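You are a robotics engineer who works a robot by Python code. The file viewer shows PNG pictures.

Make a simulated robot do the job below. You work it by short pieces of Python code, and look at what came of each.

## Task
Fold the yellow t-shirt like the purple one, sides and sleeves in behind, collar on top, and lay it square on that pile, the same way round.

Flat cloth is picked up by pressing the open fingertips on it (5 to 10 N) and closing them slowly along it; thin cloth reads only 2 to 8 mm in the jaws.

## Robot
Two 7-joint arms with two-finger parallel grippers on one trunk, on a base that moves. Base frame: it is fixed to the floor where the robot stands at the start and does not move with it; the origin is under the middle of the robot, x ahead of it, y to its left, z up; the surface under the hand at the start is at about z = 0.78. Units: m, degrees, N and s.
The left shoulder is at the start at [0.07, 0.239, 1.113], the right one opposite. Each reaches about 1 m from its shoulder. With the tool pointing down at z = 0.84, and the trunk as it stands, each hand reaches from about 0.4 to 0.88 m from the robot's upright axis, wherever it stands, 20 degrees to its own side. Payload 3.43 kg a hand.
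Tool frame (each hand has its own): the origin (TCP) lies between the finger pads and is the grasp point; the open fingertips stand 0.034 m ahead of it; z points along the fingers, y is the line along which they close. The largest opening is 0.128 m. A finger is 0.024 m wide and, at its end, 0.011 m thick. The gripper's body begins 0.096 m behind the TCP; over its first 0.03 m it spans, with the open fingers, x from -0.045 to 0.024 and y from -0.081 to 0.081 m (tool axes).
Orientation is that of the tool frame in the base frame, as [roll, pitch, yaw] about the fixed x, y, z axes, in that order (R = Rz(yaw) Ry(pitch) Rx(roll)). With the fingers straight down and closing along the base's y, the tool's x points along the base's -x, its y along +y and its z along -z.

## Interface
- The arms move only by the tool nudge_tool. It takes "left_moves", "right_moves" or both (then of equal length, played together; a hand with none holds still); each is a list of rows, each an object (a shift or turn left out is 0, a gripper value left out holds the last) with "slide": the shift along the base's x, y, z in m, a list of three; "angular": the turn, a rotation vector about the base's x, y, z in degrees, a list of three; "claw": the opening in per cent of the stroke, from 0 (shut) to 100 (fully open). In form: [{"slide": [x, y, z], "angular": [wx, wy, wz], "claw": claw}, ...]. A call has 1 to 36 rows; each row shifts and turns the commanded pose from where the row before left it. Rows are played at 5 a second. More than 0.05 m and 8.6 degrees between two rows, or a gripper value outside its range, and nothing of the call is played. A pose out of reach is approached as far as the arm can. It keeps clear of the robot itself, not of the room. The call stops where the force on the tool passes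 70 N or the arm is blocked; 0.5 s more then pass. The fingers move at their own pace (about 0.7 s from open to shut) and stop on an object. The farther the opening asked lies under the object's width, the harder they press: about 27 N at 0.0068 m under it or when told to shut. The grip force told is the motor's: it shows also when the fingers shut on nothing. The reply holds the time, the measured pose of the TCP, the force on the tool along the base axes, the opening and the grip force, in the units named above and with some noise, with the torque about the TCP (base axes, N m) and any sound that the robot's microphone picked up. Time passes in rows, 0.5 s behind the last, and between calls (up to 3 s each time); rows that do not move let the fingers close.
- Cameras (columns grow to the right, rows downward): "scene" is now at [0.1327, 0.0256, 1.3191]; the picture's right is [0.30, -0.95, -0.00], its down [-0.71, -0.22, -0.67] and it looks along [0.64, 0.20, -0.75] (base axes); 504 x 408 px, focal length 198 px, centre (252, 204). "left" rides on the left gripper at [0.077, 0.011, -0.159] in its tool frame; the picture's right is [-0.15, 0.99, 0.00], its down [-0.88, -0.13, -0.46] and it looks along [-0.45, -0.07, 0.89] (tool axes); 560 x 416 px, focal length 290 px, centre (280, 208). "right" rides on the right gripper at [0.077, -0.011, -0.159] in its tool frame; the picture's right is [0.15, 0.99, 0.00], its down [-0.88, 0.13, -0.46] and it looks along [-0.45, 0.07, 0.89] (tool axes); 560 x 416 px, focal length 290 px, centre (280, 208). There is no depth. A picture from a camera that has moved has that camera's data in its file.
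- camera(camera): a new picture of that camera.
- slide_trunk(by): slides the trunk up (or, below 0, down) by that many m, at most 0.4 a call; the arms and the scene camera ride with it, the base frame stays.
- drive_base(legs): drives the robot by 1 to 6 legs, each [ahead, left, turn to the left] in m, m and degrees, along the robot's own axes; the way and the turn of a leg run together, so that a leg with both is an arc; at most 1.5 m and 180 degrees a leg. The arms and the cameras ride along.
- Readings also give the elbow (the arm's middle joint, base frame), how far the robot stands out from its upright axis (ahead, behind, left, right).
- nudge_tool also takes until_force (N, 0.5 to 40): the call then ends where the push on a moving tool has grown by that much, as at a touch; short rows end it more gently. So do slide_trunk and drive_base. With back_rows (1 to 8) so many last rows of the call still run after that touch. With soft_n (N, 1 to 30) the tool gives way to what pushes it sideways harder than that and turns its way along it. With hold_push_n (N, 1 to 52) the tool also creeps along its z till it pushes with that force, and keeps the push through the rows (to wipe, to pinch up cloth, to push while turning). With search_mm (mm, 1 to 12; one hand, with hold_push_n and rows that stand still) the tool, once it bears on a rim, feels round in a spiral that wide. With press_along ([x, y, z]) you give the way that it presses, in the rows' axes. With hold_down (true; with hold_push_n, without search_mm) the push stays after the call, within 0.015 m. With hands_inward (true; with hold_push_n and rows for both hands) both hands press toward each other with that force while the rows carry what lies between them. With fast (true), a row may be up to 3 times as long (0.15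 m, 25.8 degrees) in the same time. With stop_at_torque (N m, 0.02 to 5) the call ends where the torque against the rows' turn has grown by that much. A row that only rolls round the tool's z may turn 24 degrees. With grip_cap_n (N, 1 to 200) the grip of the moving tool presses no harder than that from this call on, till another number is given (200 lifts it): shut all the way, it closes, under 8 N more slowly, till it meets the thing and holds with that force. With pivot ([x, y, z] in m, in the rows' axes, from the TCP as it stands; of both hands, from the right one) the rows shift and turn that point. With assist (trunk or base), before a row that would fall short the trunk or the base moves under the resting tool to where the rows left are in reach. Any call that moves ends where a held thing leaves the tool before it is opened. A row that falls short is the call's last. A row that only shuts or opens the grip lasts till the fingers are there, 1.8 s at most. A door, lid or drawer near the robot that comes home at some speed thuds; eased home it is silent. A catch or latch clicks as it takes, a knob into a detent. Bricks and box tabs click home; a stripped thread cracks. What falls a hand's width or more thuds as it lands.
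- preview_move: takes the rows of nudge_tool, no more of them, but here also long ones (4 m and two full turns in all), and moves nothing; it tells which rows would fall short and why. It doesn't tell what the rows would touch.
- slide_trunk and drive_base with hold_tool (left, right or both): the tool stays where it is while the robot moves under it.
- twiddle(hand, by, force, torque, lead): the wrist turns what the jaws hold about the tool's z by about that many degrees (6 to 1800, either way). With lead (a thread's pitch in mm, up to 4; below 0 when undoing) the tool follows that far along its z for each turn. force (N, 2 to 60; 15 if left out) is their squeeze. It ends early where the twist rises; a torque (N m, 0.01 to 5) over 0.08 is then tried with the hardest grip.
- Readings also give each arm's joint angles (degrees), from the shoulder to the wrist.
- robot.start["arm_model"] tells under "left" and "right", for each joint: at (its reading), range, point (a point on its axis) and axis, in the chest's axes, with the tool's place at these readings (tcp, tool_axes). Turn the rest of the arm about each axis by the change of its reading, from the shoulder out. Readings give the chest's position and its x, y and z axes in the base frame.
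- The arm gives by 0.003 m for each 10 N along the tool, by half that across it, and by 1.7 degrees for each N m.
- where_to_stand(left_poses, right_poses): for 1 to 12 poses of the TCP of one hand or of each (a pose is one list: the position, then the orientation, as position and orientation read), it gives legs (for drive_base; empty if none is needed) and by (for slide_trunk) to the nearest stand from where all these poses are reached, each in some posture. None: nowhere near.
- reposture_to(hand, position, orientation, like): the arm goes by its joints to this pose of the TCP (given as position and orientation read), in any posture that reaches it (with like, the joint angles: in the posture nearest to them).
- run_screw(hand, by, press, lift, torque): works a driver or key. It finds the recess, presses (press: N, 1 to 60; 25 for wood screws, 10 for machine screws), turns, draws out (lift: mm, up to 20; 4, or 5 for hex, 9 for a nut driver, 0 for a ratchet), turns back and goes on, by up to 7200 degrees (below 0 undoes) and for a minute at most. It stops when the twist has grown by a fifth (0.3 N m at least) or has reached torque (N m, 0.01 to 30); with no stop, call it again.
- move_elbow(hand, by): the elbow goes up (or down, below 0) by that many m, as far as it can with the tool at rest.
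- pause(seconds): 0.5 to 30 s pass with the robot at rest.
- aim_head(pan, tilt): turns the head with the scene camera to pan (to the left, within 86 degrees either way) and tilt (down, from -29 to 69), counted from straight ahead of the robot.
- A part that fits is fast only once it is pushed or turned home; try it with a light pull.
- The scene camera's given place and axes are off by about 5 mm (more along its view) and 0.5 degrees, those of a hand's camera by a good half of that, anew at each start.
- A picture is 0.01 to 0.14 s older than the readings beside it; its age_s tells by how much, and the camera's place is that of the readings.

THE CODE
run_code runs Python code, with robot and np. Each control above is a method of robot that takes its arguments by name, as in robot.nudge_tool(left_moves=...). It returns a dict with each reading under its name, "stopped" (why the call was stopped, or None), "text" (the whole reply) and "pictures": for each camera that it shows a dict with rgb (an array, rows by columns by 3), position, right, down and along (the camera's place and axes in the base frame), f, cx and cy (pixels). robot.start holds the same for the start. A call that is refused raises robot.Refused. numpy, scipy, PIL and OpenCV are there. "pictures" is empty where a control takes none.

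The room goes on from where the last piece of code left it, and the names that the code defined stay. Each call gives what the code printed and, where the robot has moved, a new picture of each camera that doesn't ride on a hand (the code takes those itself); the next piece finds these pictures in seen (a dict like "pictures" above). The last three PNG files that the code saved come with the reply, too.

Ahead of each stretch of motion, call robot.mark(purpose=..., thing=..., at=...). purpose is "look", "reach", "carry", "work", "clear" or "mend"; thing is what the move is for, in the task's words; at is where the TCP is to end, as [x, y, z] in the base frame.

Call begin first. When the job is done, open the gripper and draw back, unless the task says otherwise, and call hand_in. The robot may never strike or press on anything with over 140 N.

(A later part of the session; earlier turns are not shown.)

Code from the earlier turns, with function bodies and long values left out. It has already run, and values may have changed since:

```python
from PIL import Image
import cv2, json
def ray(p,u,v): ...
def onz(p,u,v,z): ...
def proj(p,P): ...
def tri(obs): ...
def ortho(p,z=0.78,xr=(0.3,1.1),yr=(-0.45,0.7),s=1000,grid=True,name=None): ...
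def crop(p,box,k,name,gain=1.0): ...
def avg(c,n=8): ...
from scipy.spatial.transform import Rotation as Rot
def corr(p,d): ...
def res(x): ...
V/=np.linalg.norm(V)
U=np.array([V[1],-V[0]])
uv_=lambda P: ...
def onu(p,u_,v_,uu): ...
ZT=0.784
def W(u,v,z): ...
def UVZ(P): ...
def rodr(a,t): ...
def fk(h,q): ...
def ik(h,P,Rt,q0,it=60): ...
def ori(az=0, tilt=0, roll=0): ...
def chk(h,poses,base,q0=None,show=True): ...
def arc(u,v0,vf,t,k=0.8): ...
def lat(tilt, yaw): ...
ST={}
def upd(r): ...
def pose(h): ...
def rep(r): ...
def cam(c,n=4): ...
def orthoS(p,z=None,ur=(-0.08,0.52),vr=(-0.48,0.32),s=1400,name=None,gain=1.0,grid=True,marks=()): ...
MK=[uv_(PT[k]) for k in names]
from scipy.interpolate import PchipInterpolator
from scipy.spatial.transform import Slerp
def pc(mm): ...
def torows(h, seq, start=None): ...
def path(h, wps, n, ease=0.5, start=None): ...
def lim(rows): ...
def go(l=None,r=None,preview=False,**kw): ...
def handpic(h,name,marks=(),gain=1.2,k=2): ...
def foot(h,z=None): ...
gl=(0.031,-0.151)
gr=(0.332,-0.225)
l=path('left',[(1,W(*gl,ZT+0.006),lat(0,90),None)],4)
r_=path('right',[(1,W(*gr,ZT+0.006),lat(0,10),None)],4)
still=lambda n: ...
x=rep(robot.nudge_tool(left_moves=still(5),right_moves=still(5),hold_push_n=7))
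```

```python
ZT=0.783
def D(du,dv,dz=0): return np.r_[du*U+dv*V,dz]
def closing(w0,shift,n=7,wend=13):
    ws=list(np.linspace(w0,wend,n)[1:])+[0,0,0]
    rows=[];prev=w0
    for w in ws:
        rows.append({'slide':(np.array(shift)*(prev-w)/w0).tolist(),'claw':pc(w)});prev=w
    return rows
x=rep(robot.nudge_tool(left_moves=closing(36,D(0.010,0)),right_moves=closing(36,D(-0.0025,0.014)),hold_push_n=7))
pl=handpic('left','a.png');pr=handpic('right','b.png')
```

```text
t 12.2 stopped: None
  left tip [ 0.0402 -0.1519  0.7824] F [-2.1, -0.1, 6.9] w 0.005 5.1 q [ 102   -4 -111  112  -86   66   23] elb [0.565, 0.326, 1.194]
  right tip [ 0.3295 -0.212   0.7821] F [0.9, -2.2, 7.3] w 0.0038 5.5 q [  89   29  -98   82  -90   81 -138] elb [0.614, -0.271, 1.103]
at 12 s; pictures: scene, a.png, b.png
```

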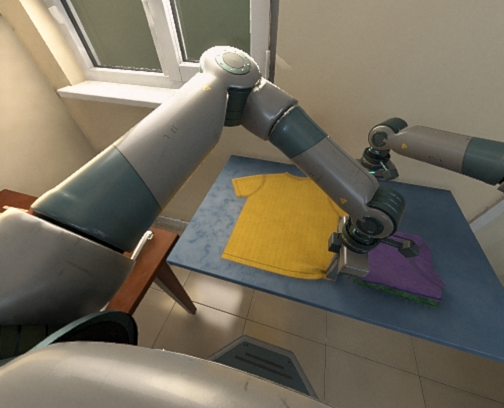

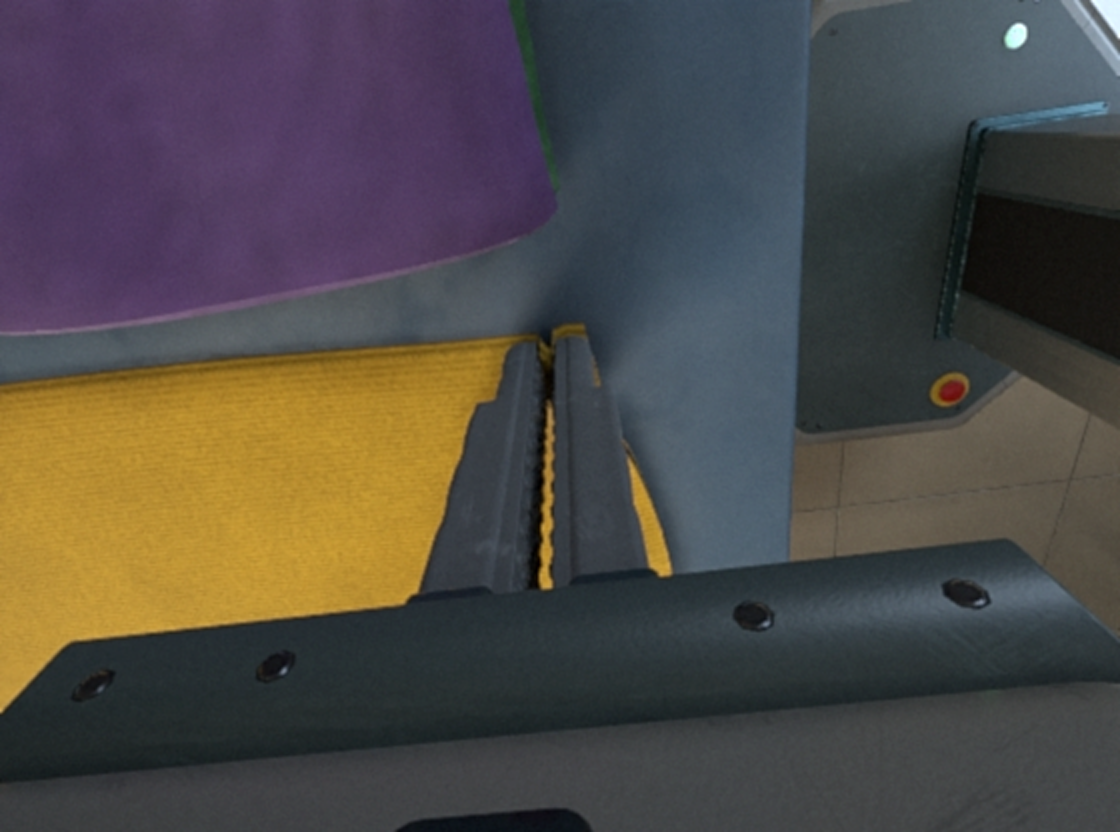

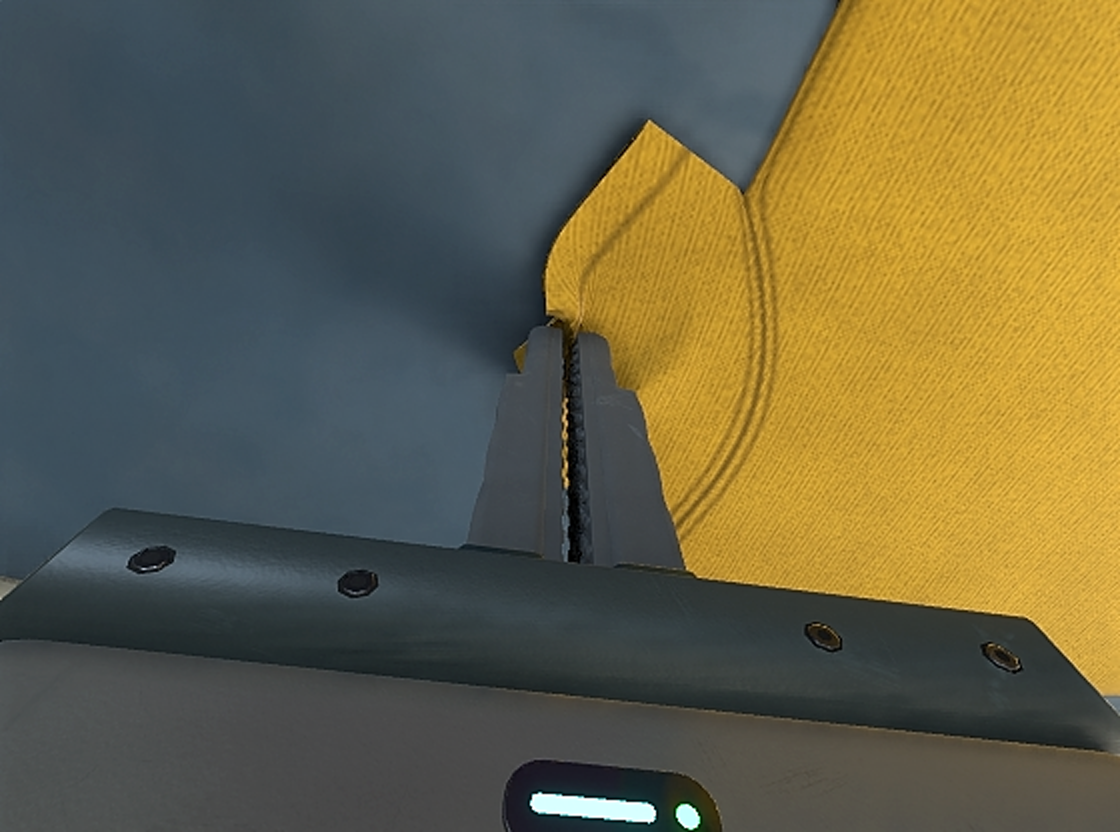

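```python
ps=cam('scene',6)
orthoS(ps,name='a.png',marks=MK,gain=1.2)
orthoS(pr,name='b.png',marks=MK,gain=1.2)
crop(pl,(230,130,350,250),8,'c.png',1.6)
r=robot.camera(camera='left');print({k:v for k,v in r.items() if k not in('pictures','text')})
```

```text
{'stopped': None, 'taken': ''}
at 12 s; pictures: a.png, b.png, c.png
```

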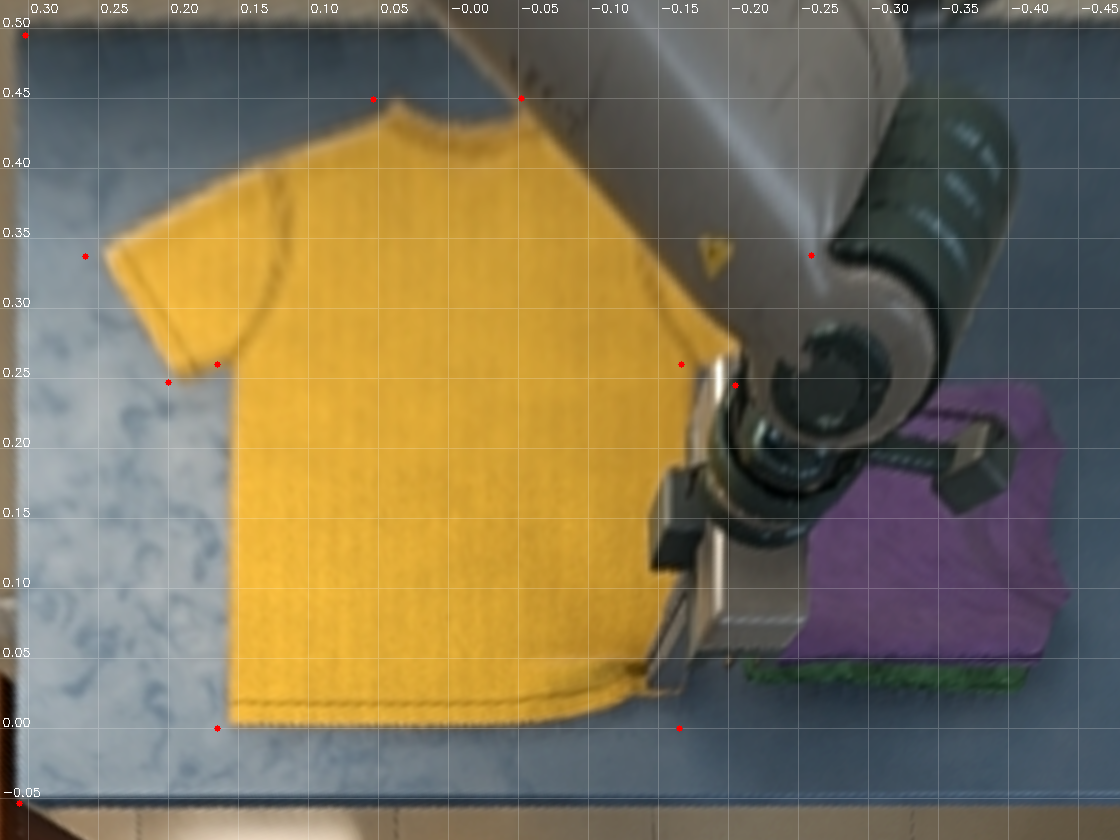

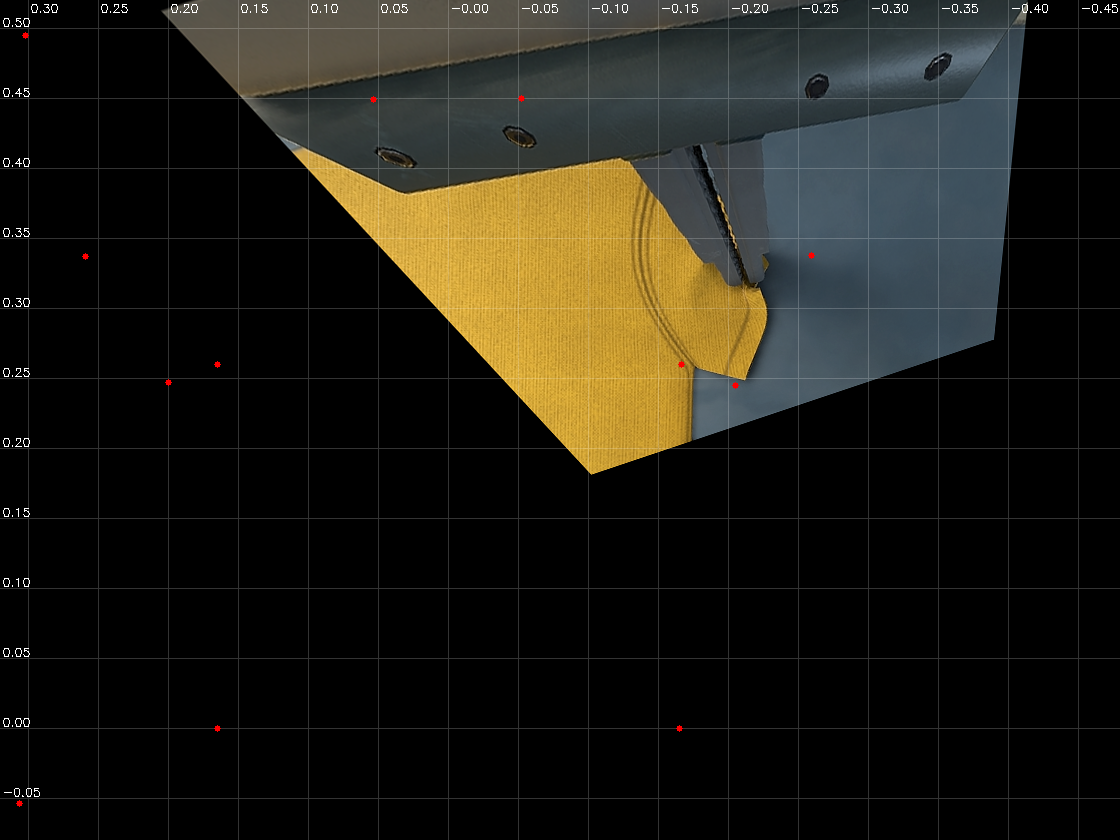

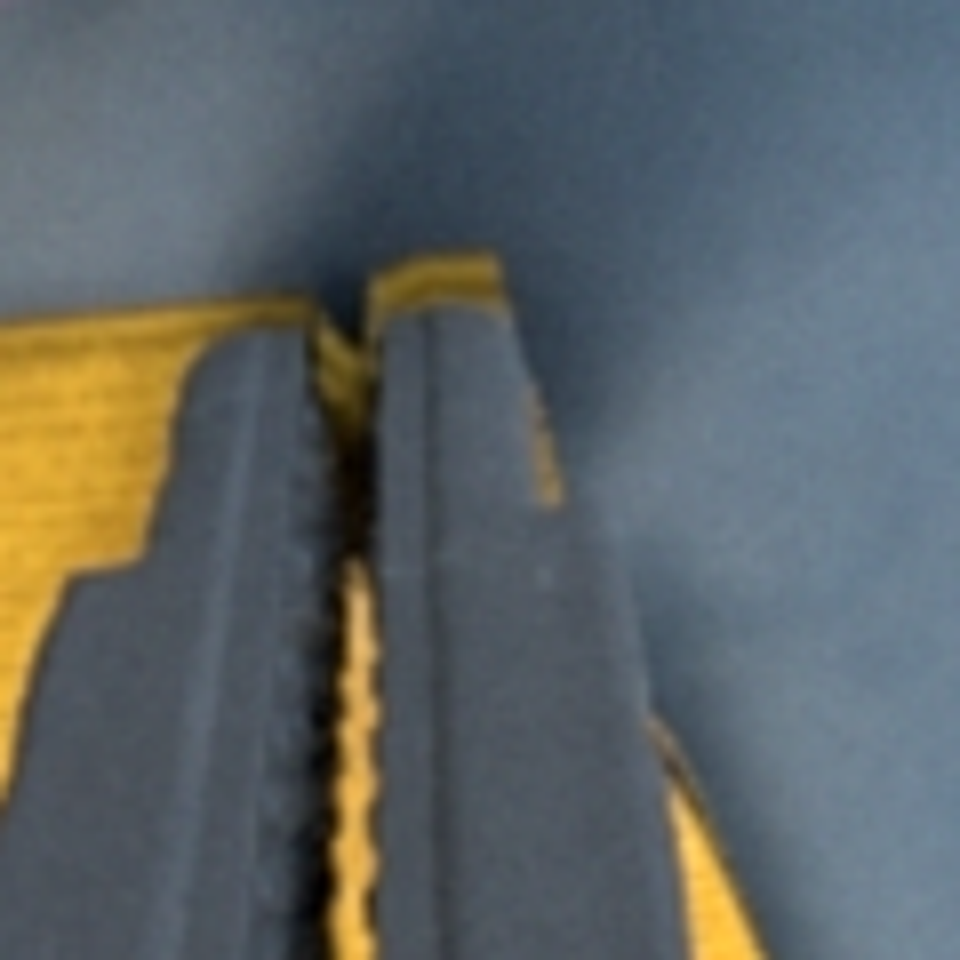

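```python
def foldseq(h,u1,v1,zend,hgt,rotf,off,t0,t1,n,p0=None):
    # arc of the tool point 'off' (from the fingertip middle) from p0 to (u1,v1,zend)
    out=[]
    for i in range(1,n+1):
        s=i/n;s=0.6*s+0.4*(3*s*s-2*s**3);t=t0+(t1-t0)*s
        a=(1-np.cos(np.pi*t))/2
        P=W(p0[0]+(u1-p0[0])*a,p0[1]+(v1-p0[1])*a,p0[2]+(zend-p0[2])*t+hgt*np.sin(np.pi*t))
        R_=rotf(t);out.append((P-R_.apply(off),R_,None))
    return out
offL=np.array([-0.012,0,0]);offR=np.zeros(3)
p,r=pose('left');p0L=UVZ(p+r.apply(offL));p,r=pose('right');p0R=UVZ(p)
fl=lambda t0,t1,n:foldseq('left',0.034,-0.049,ZT+0.008,0.042,lambda t:lat(60*t,90),offL,t0,t1,n,p0L)
fr=lambda t0,t1,n:foldseq('right',0.324,0.010,ZT+0.008,0.095,lambda t:lat(15*t,10-20*t),offR,t0,t1,n,p0R)
x=go(fl(0,1,20),fr(0,1,20),preview=True)
if 'every row' in x['text']:
    robot.mark(purpose='work',thing='fold the right side and sleeve of the yellow t-shirt in',at=W(0.324,0.01,ZT+0.042).tolist())
    x=go(fl(0,0.85,17),fr(0,0.85,17))
    pl=handpic('left','a.png');pr=handpic('right','b.png');orthoS(cam('scene'),name='c.png',gain=1.2)
```

```text
{'left_moves': (np.float64(0.011), np.float64(3.6)), 'right_moves': (np.float64(0.021), np.float64(1.5))}
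every row is in reach
{'left_moves': (np.float64(0.011), np.float64(3.6)), 'right_moves': (np.float64(0.021), np.float64(1.5))}
t 16.2 stopped: None
  left tip [ 0.0355 -0.0586  0.8158] F [-1.6, -0.2, 0.2] w 0.0048 4.7 q [  85   44 -110  137 -122   27   16] elb [0.433, 0.647, 1.071]
  right tip [ 0.3235 -0.0001  0.8293] F [-0.4, -0.3, 0.1] w 0.0036 4.9 q [  94   -3 -100   60  -88   94 -111] elb [0.619, -0.032, 1.132]
at 17 s; pictures: scene, a.png, b.png, c.png
```

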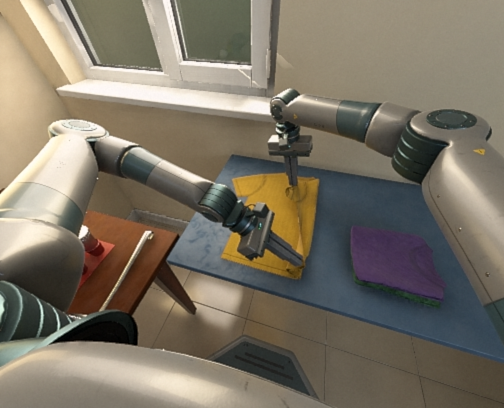

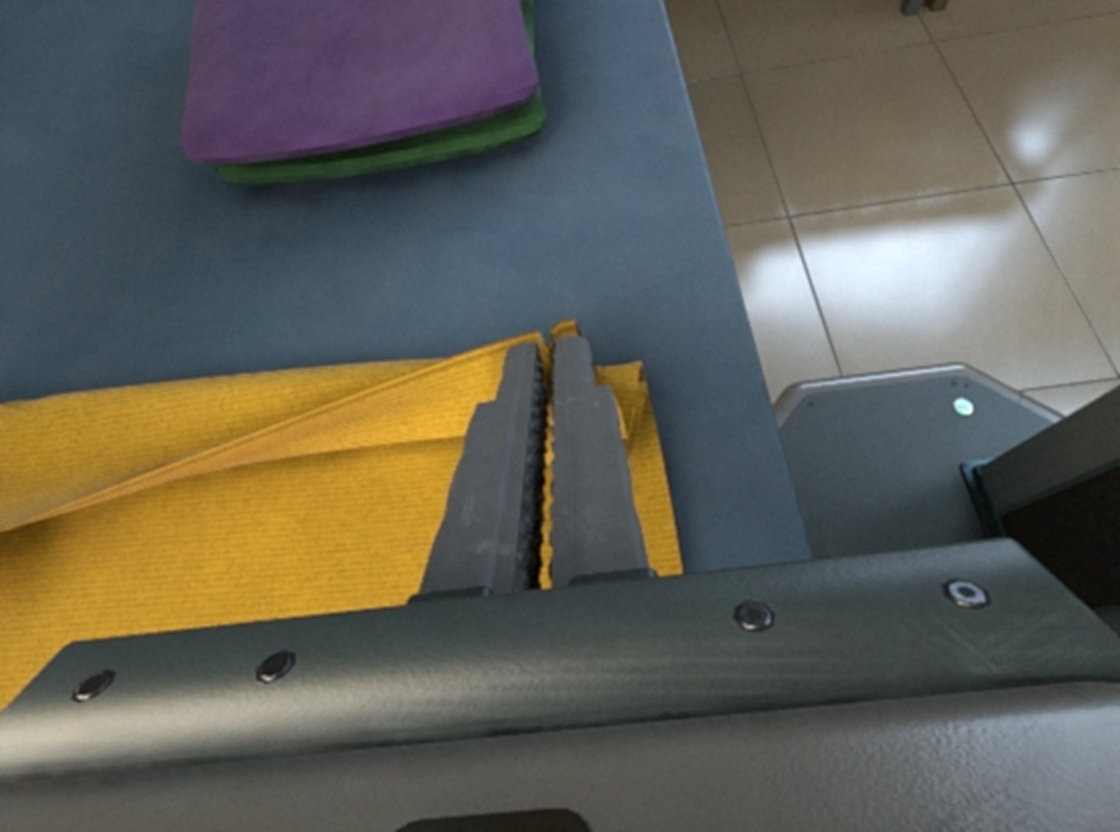

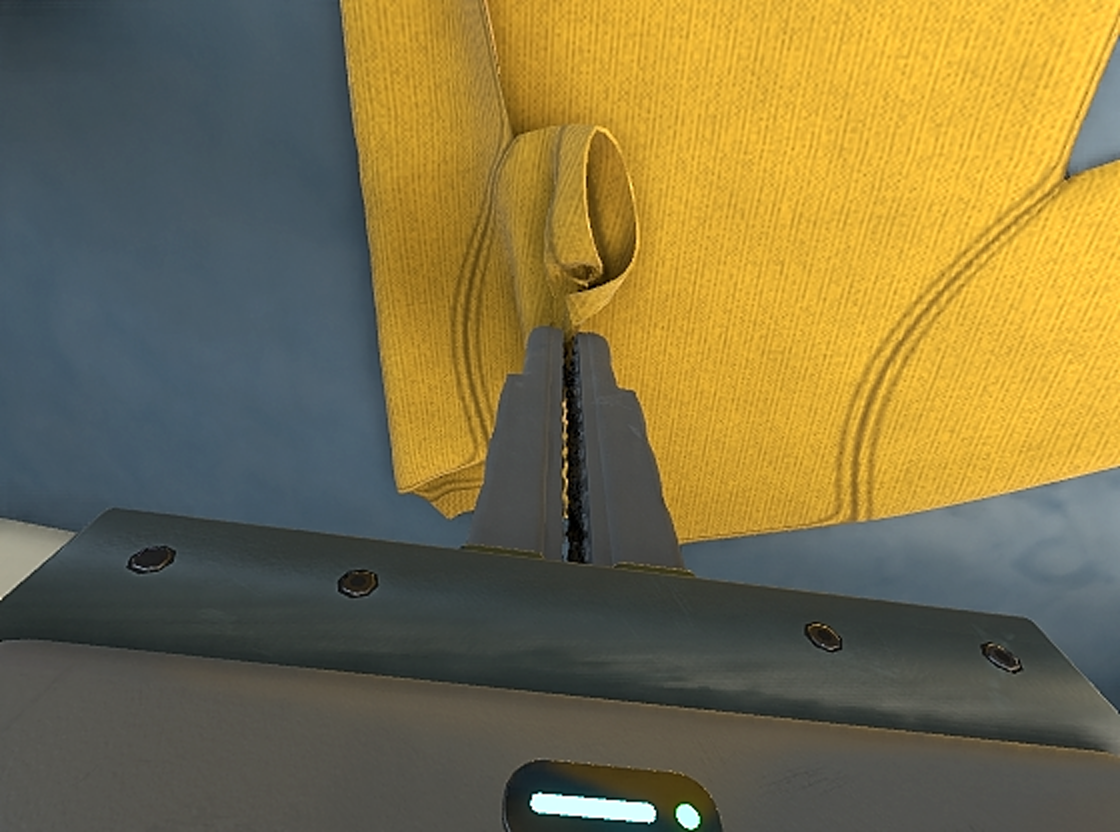

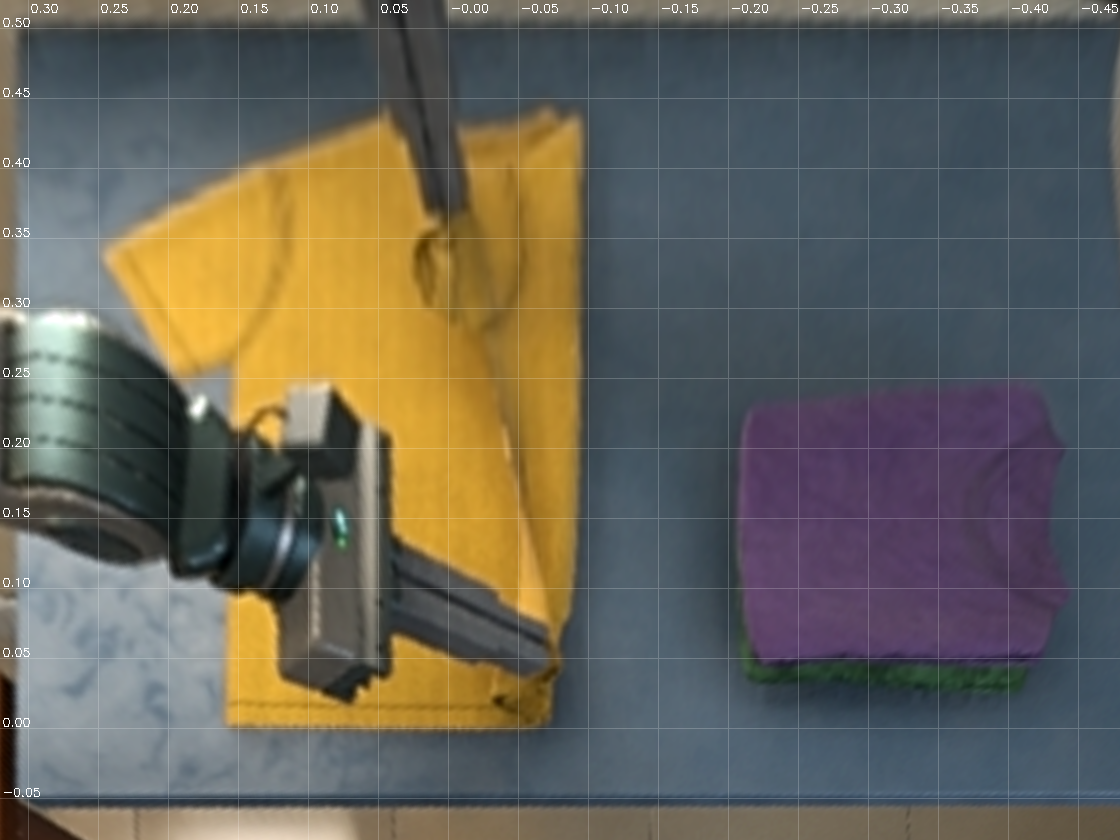

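```python
orthoS(pl,name='a.png',ur=(-0.06,0.3),vr=(-0.25,0.1),s=2500,gain=1.2,z=0.786)
orthoS(pr,name='b.png',ur=(0.12,0.48),vr=(-0.17,0.2),s=2500,gain=1.2,z=0.786)
crop(pl,(200,130,380,270),6,'c.png',1.4)
```

```text
at 17 s; pictures: a.png, b.png, c.png
```

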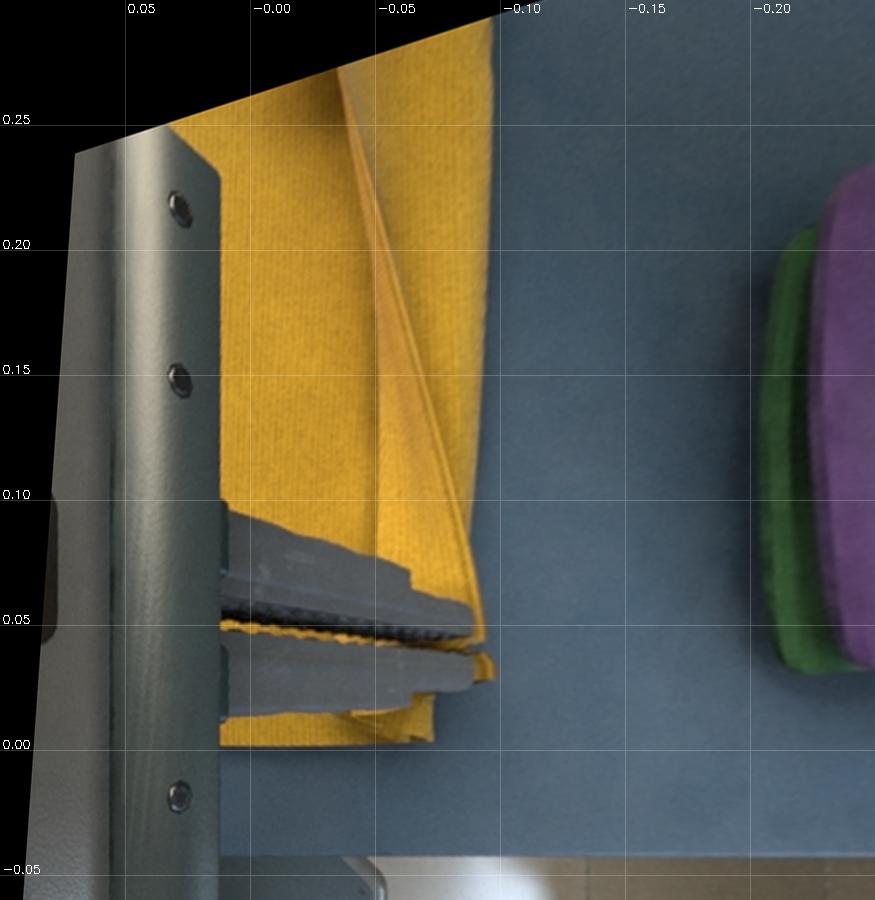

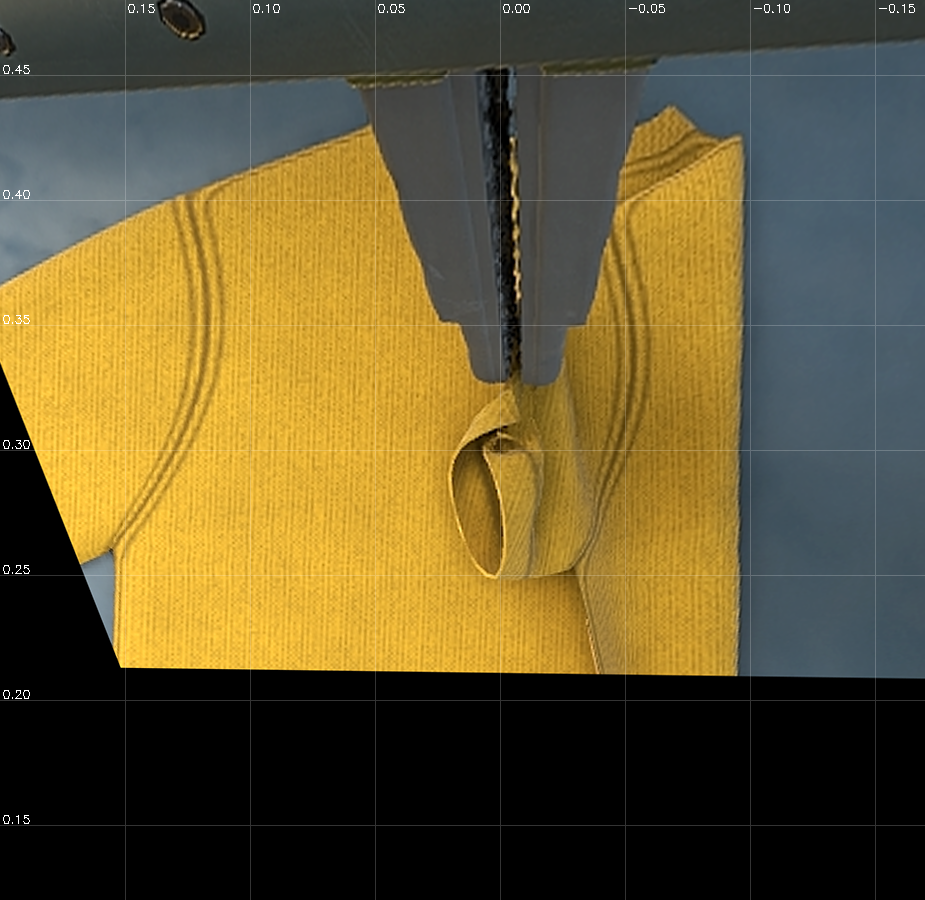

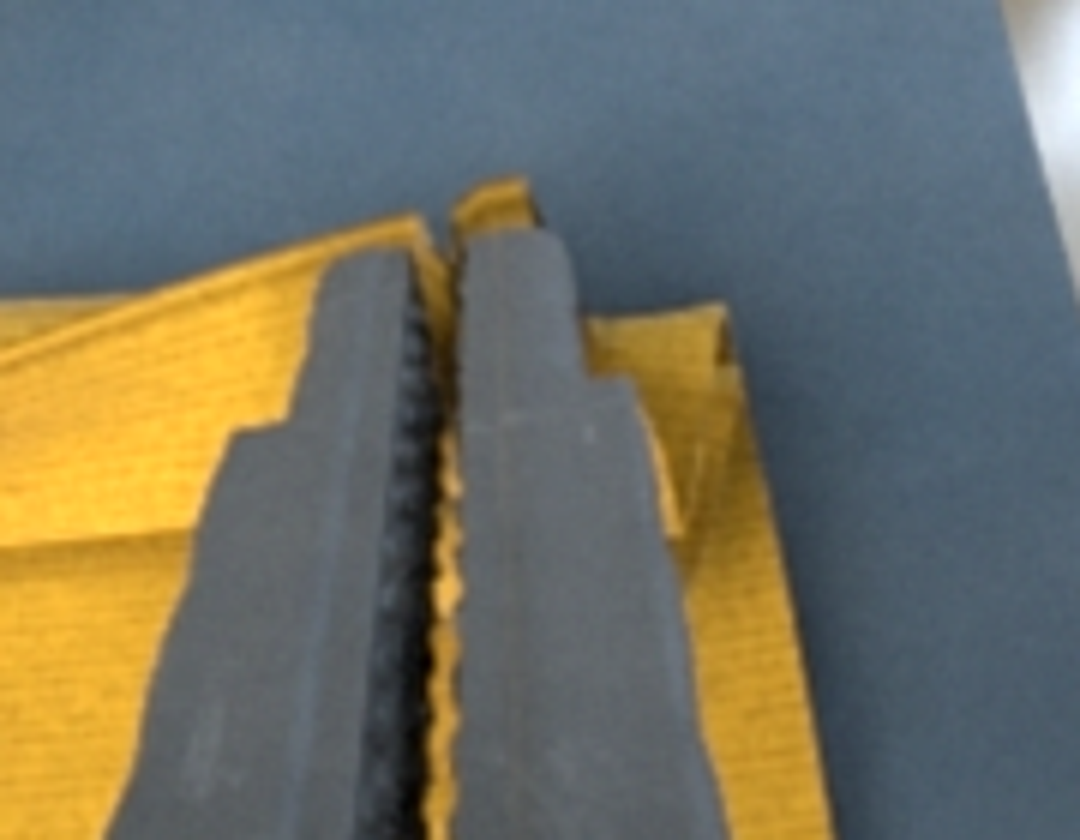

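```python
RL=lat(60,90);RR=lat(18,-10)
eL=W(0.029,-0.052,ZT+0.008)-RL.apply(offL);eR=W(0.322,0.008,ZT+0.012)
l=path('left',[(1,eL,RL,None)],5)+[(eL,RL,16),(eL,RL,28),(eL,RL,34)]
r_=path('right',[(1,eR,RR,None)],5)+[(eR+D(0,0.003,0.002),RR,16),(eR+D(0,0.006,0.004),RR,28),(eR+D(0,0.008,0.005),RR,34)]
x=go(l,r_)
pl=handpic('left','a.png');pr=handpic('right','b.png');orthoS(cam('scene'),name='c.png',gain=1.2)
```

```text
{'left_moves': (np.float64(0.005), np.float64(2.2)), 'right_moves': (np.float64(0.009), np.float64(1.4))}
t 19.6 stopped: None
  left tip [ 0.0292 -0.0604  0.8011] F [-3.3, 0.7, 0.6] w 0.0335 0.1 q [  76   47 -109  135 -128   18   11] elb [0.404, 0.663, 1.026]
  right tip [0.3225 0.0148 0.7994] F [0.1, -0.7, -0.5] w 0.0338 0.0 q [  91   -9 -103   52  -90   96 -110] elb [0.606, 0.011, 1.113]
at 20 s; pictures: scene, a.png, b.png, c.png
```

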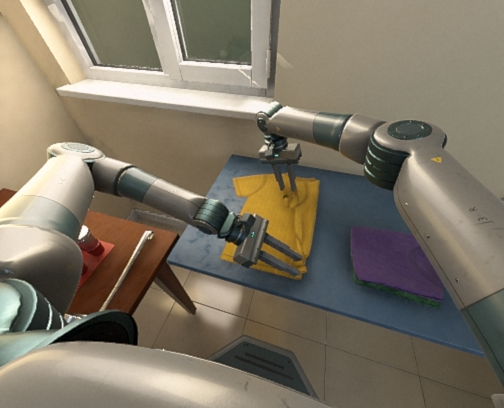

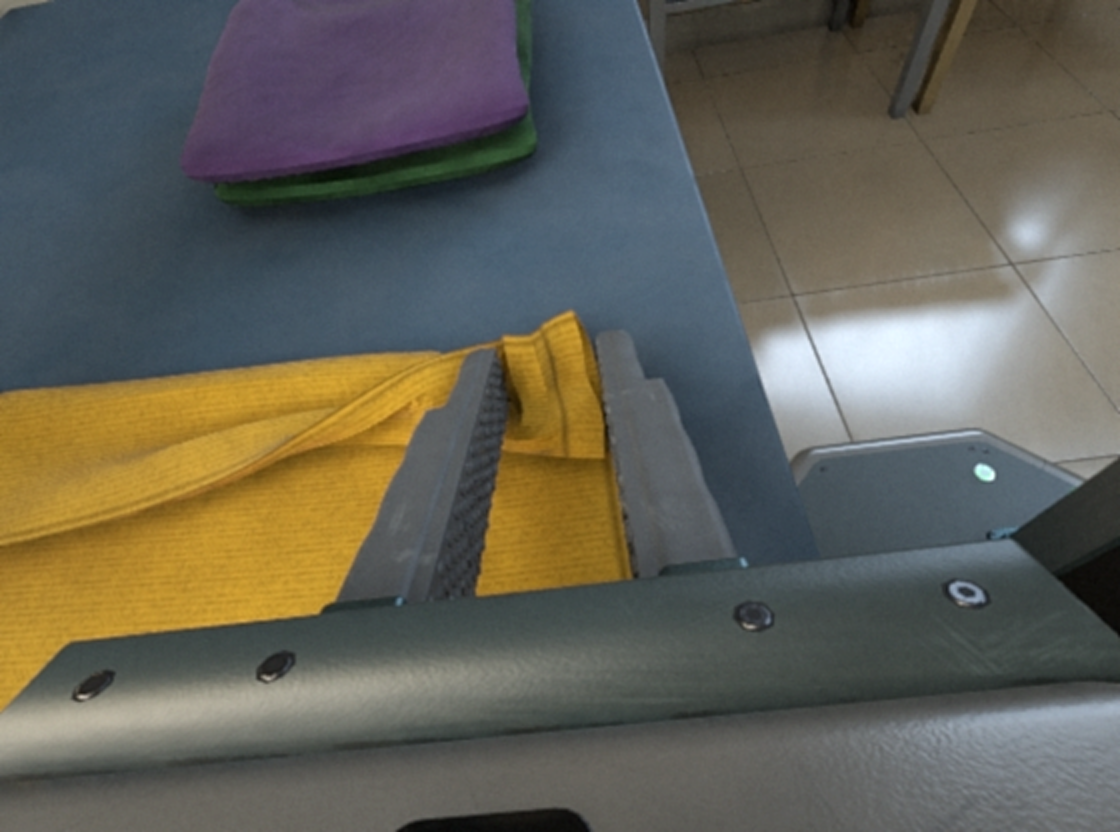

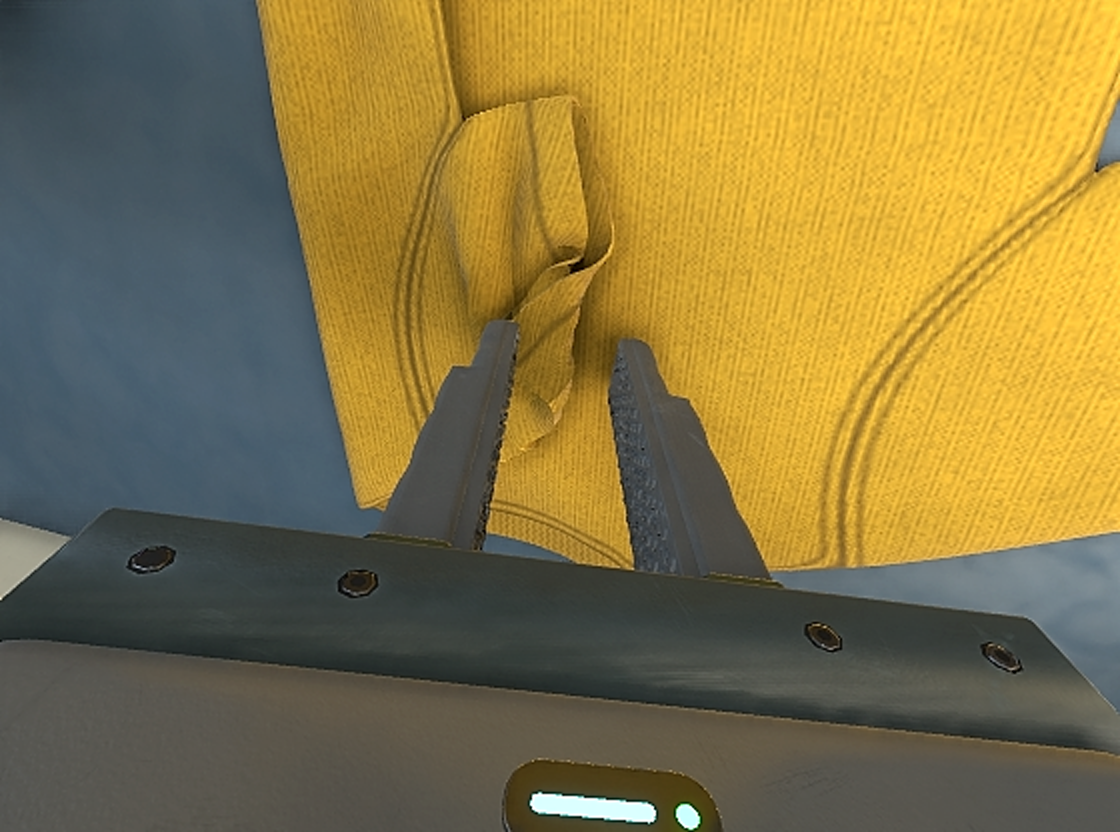

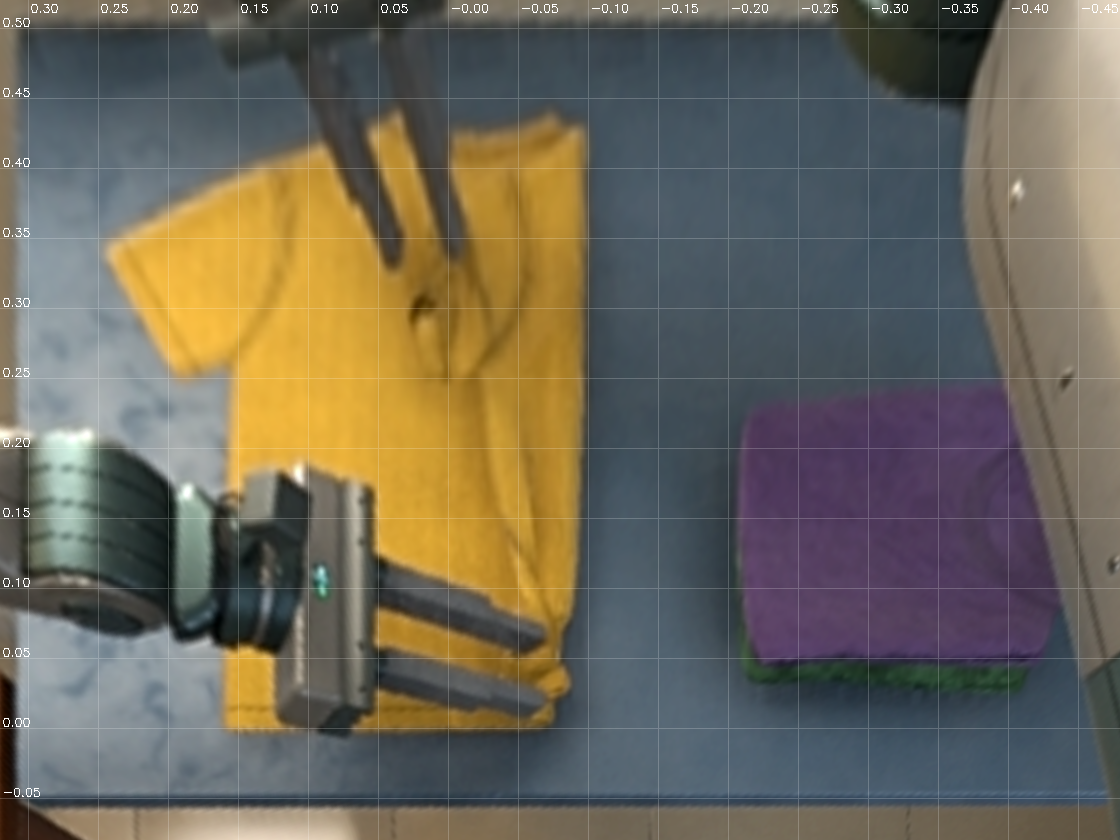

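```python
robot.mark(purpose='clear',thing='right flap of the yellow t-shirt',at=W(0.06,0.10,0.89).tolist())
l=path('left',[(0.4,W(0.029,-0.015,0.815),lat(58,90),34),(1,W(0.05,0.09,0.87),lat(40,75),36)],8)
r_=path('right',[(0.5,W(0.322,0.045,0.803),lat(16,-10),34),(1,W(0.30,0.05,0.88),lat(5,-15),36)],8)
x=go(l,r_)
pl=handpic('left','a.png');pr=handpic('right','b.png');orthoS(cam('scene'),name='c.png',gain=1.2)
```

```text
{'left_moves': (np.float64(0.029), np.float64(6.0)), 'right_moves': (np.float64(0.026), np.float64(3.7))}
t 22.1 stopped: None
  left tip [0.0494 0.0895 0.87  ] F [-1.9, -0.1, 0.0] w 0.0366 0.0 q [ 111   60 -123  139  -79   35  -38] elb [0.32, 0.718, 1.182]
  right tip [0.2996 0.0502 0.88  ] F [-0.1, 0.0, -0.1] w 0.037 0.1 q [ 97  -2 -96  65 -84  92 -98] elb [0.618, -0.037, 1.161]
at 22 s; pictures: scene, a.png, b.png, c.png
```

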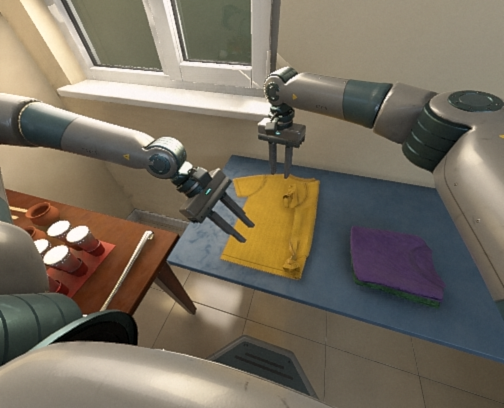

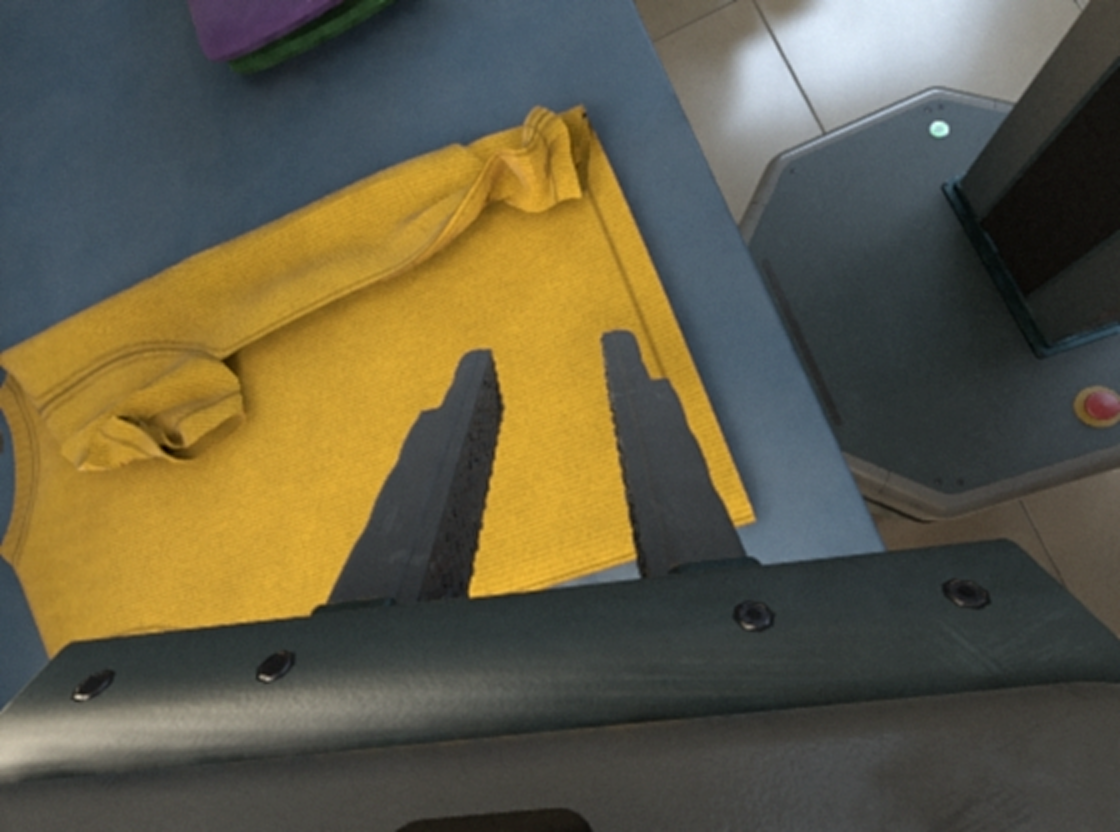

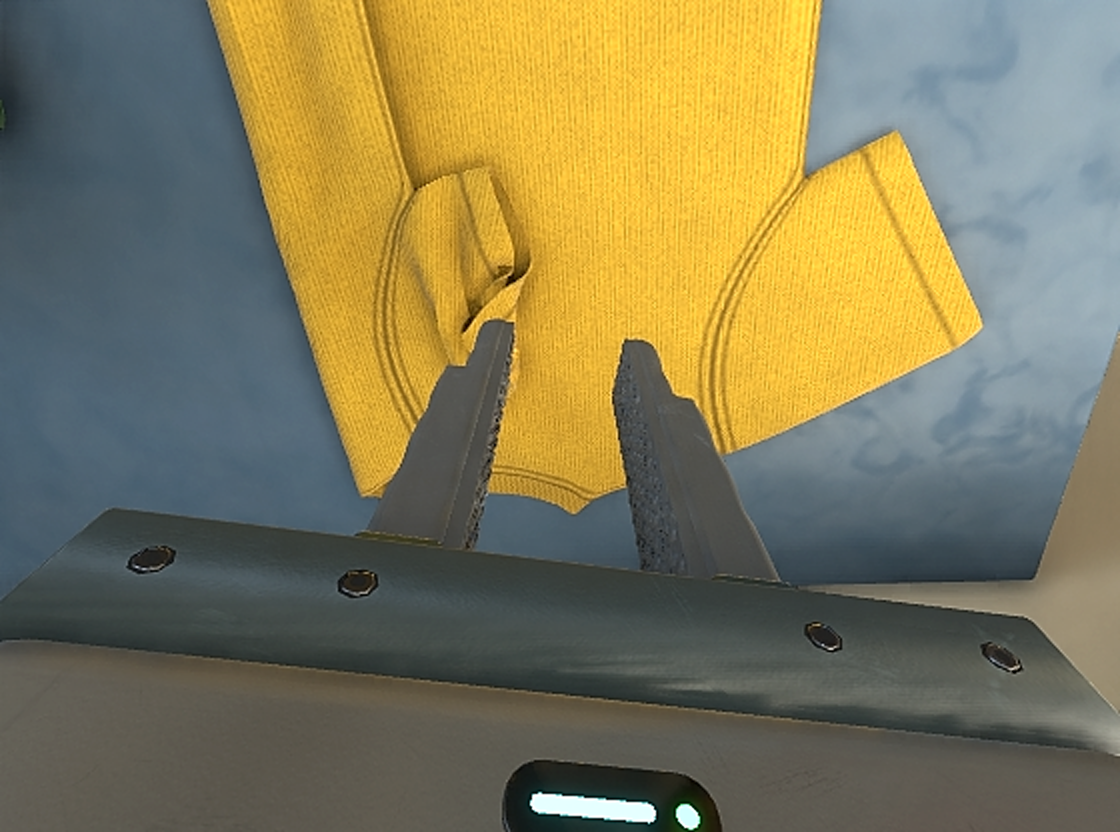

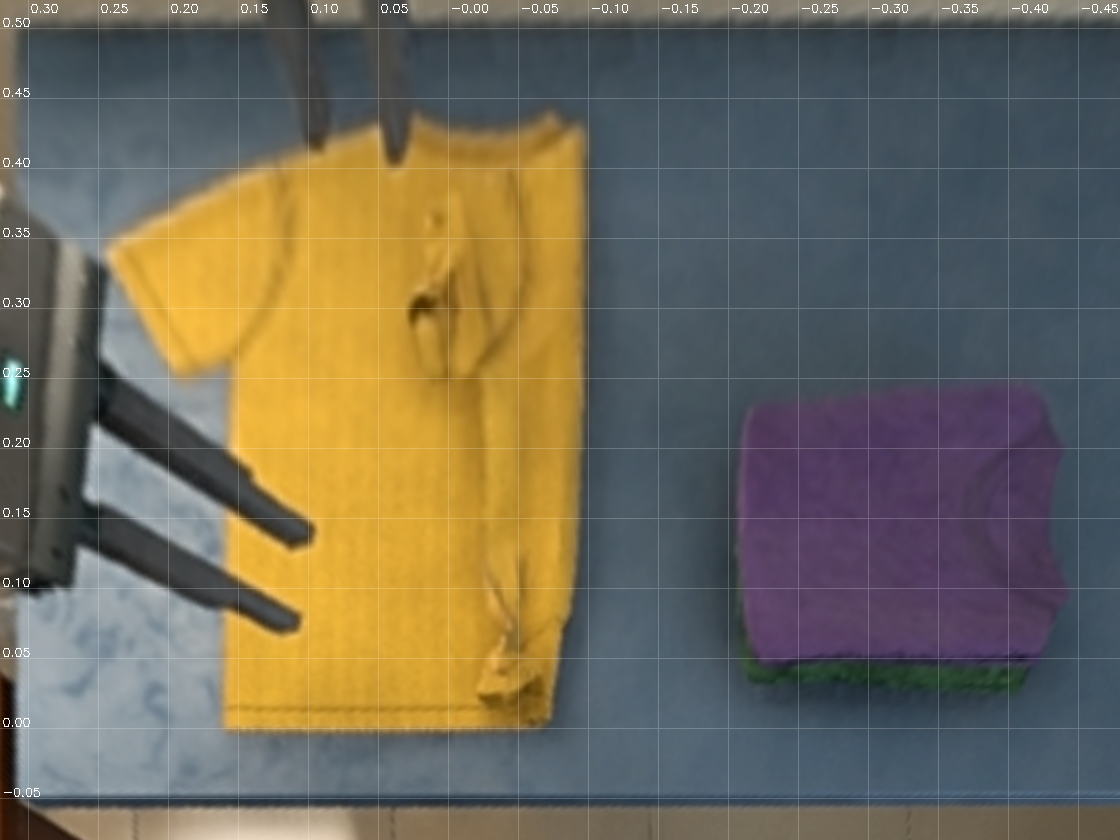

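```python
pl=cam('left',8);ps=cam('scene',8)
crop(pl,(190,35,320,140),8,'a.png',1.4)
crop(pl,(0,150,140,255),8,'b.png',1.4)
crop(ps,(265,165,335,290),8,'c.png',1.3)
```

```text
at 22 s; pictures: a.png, b.png, c.png
```

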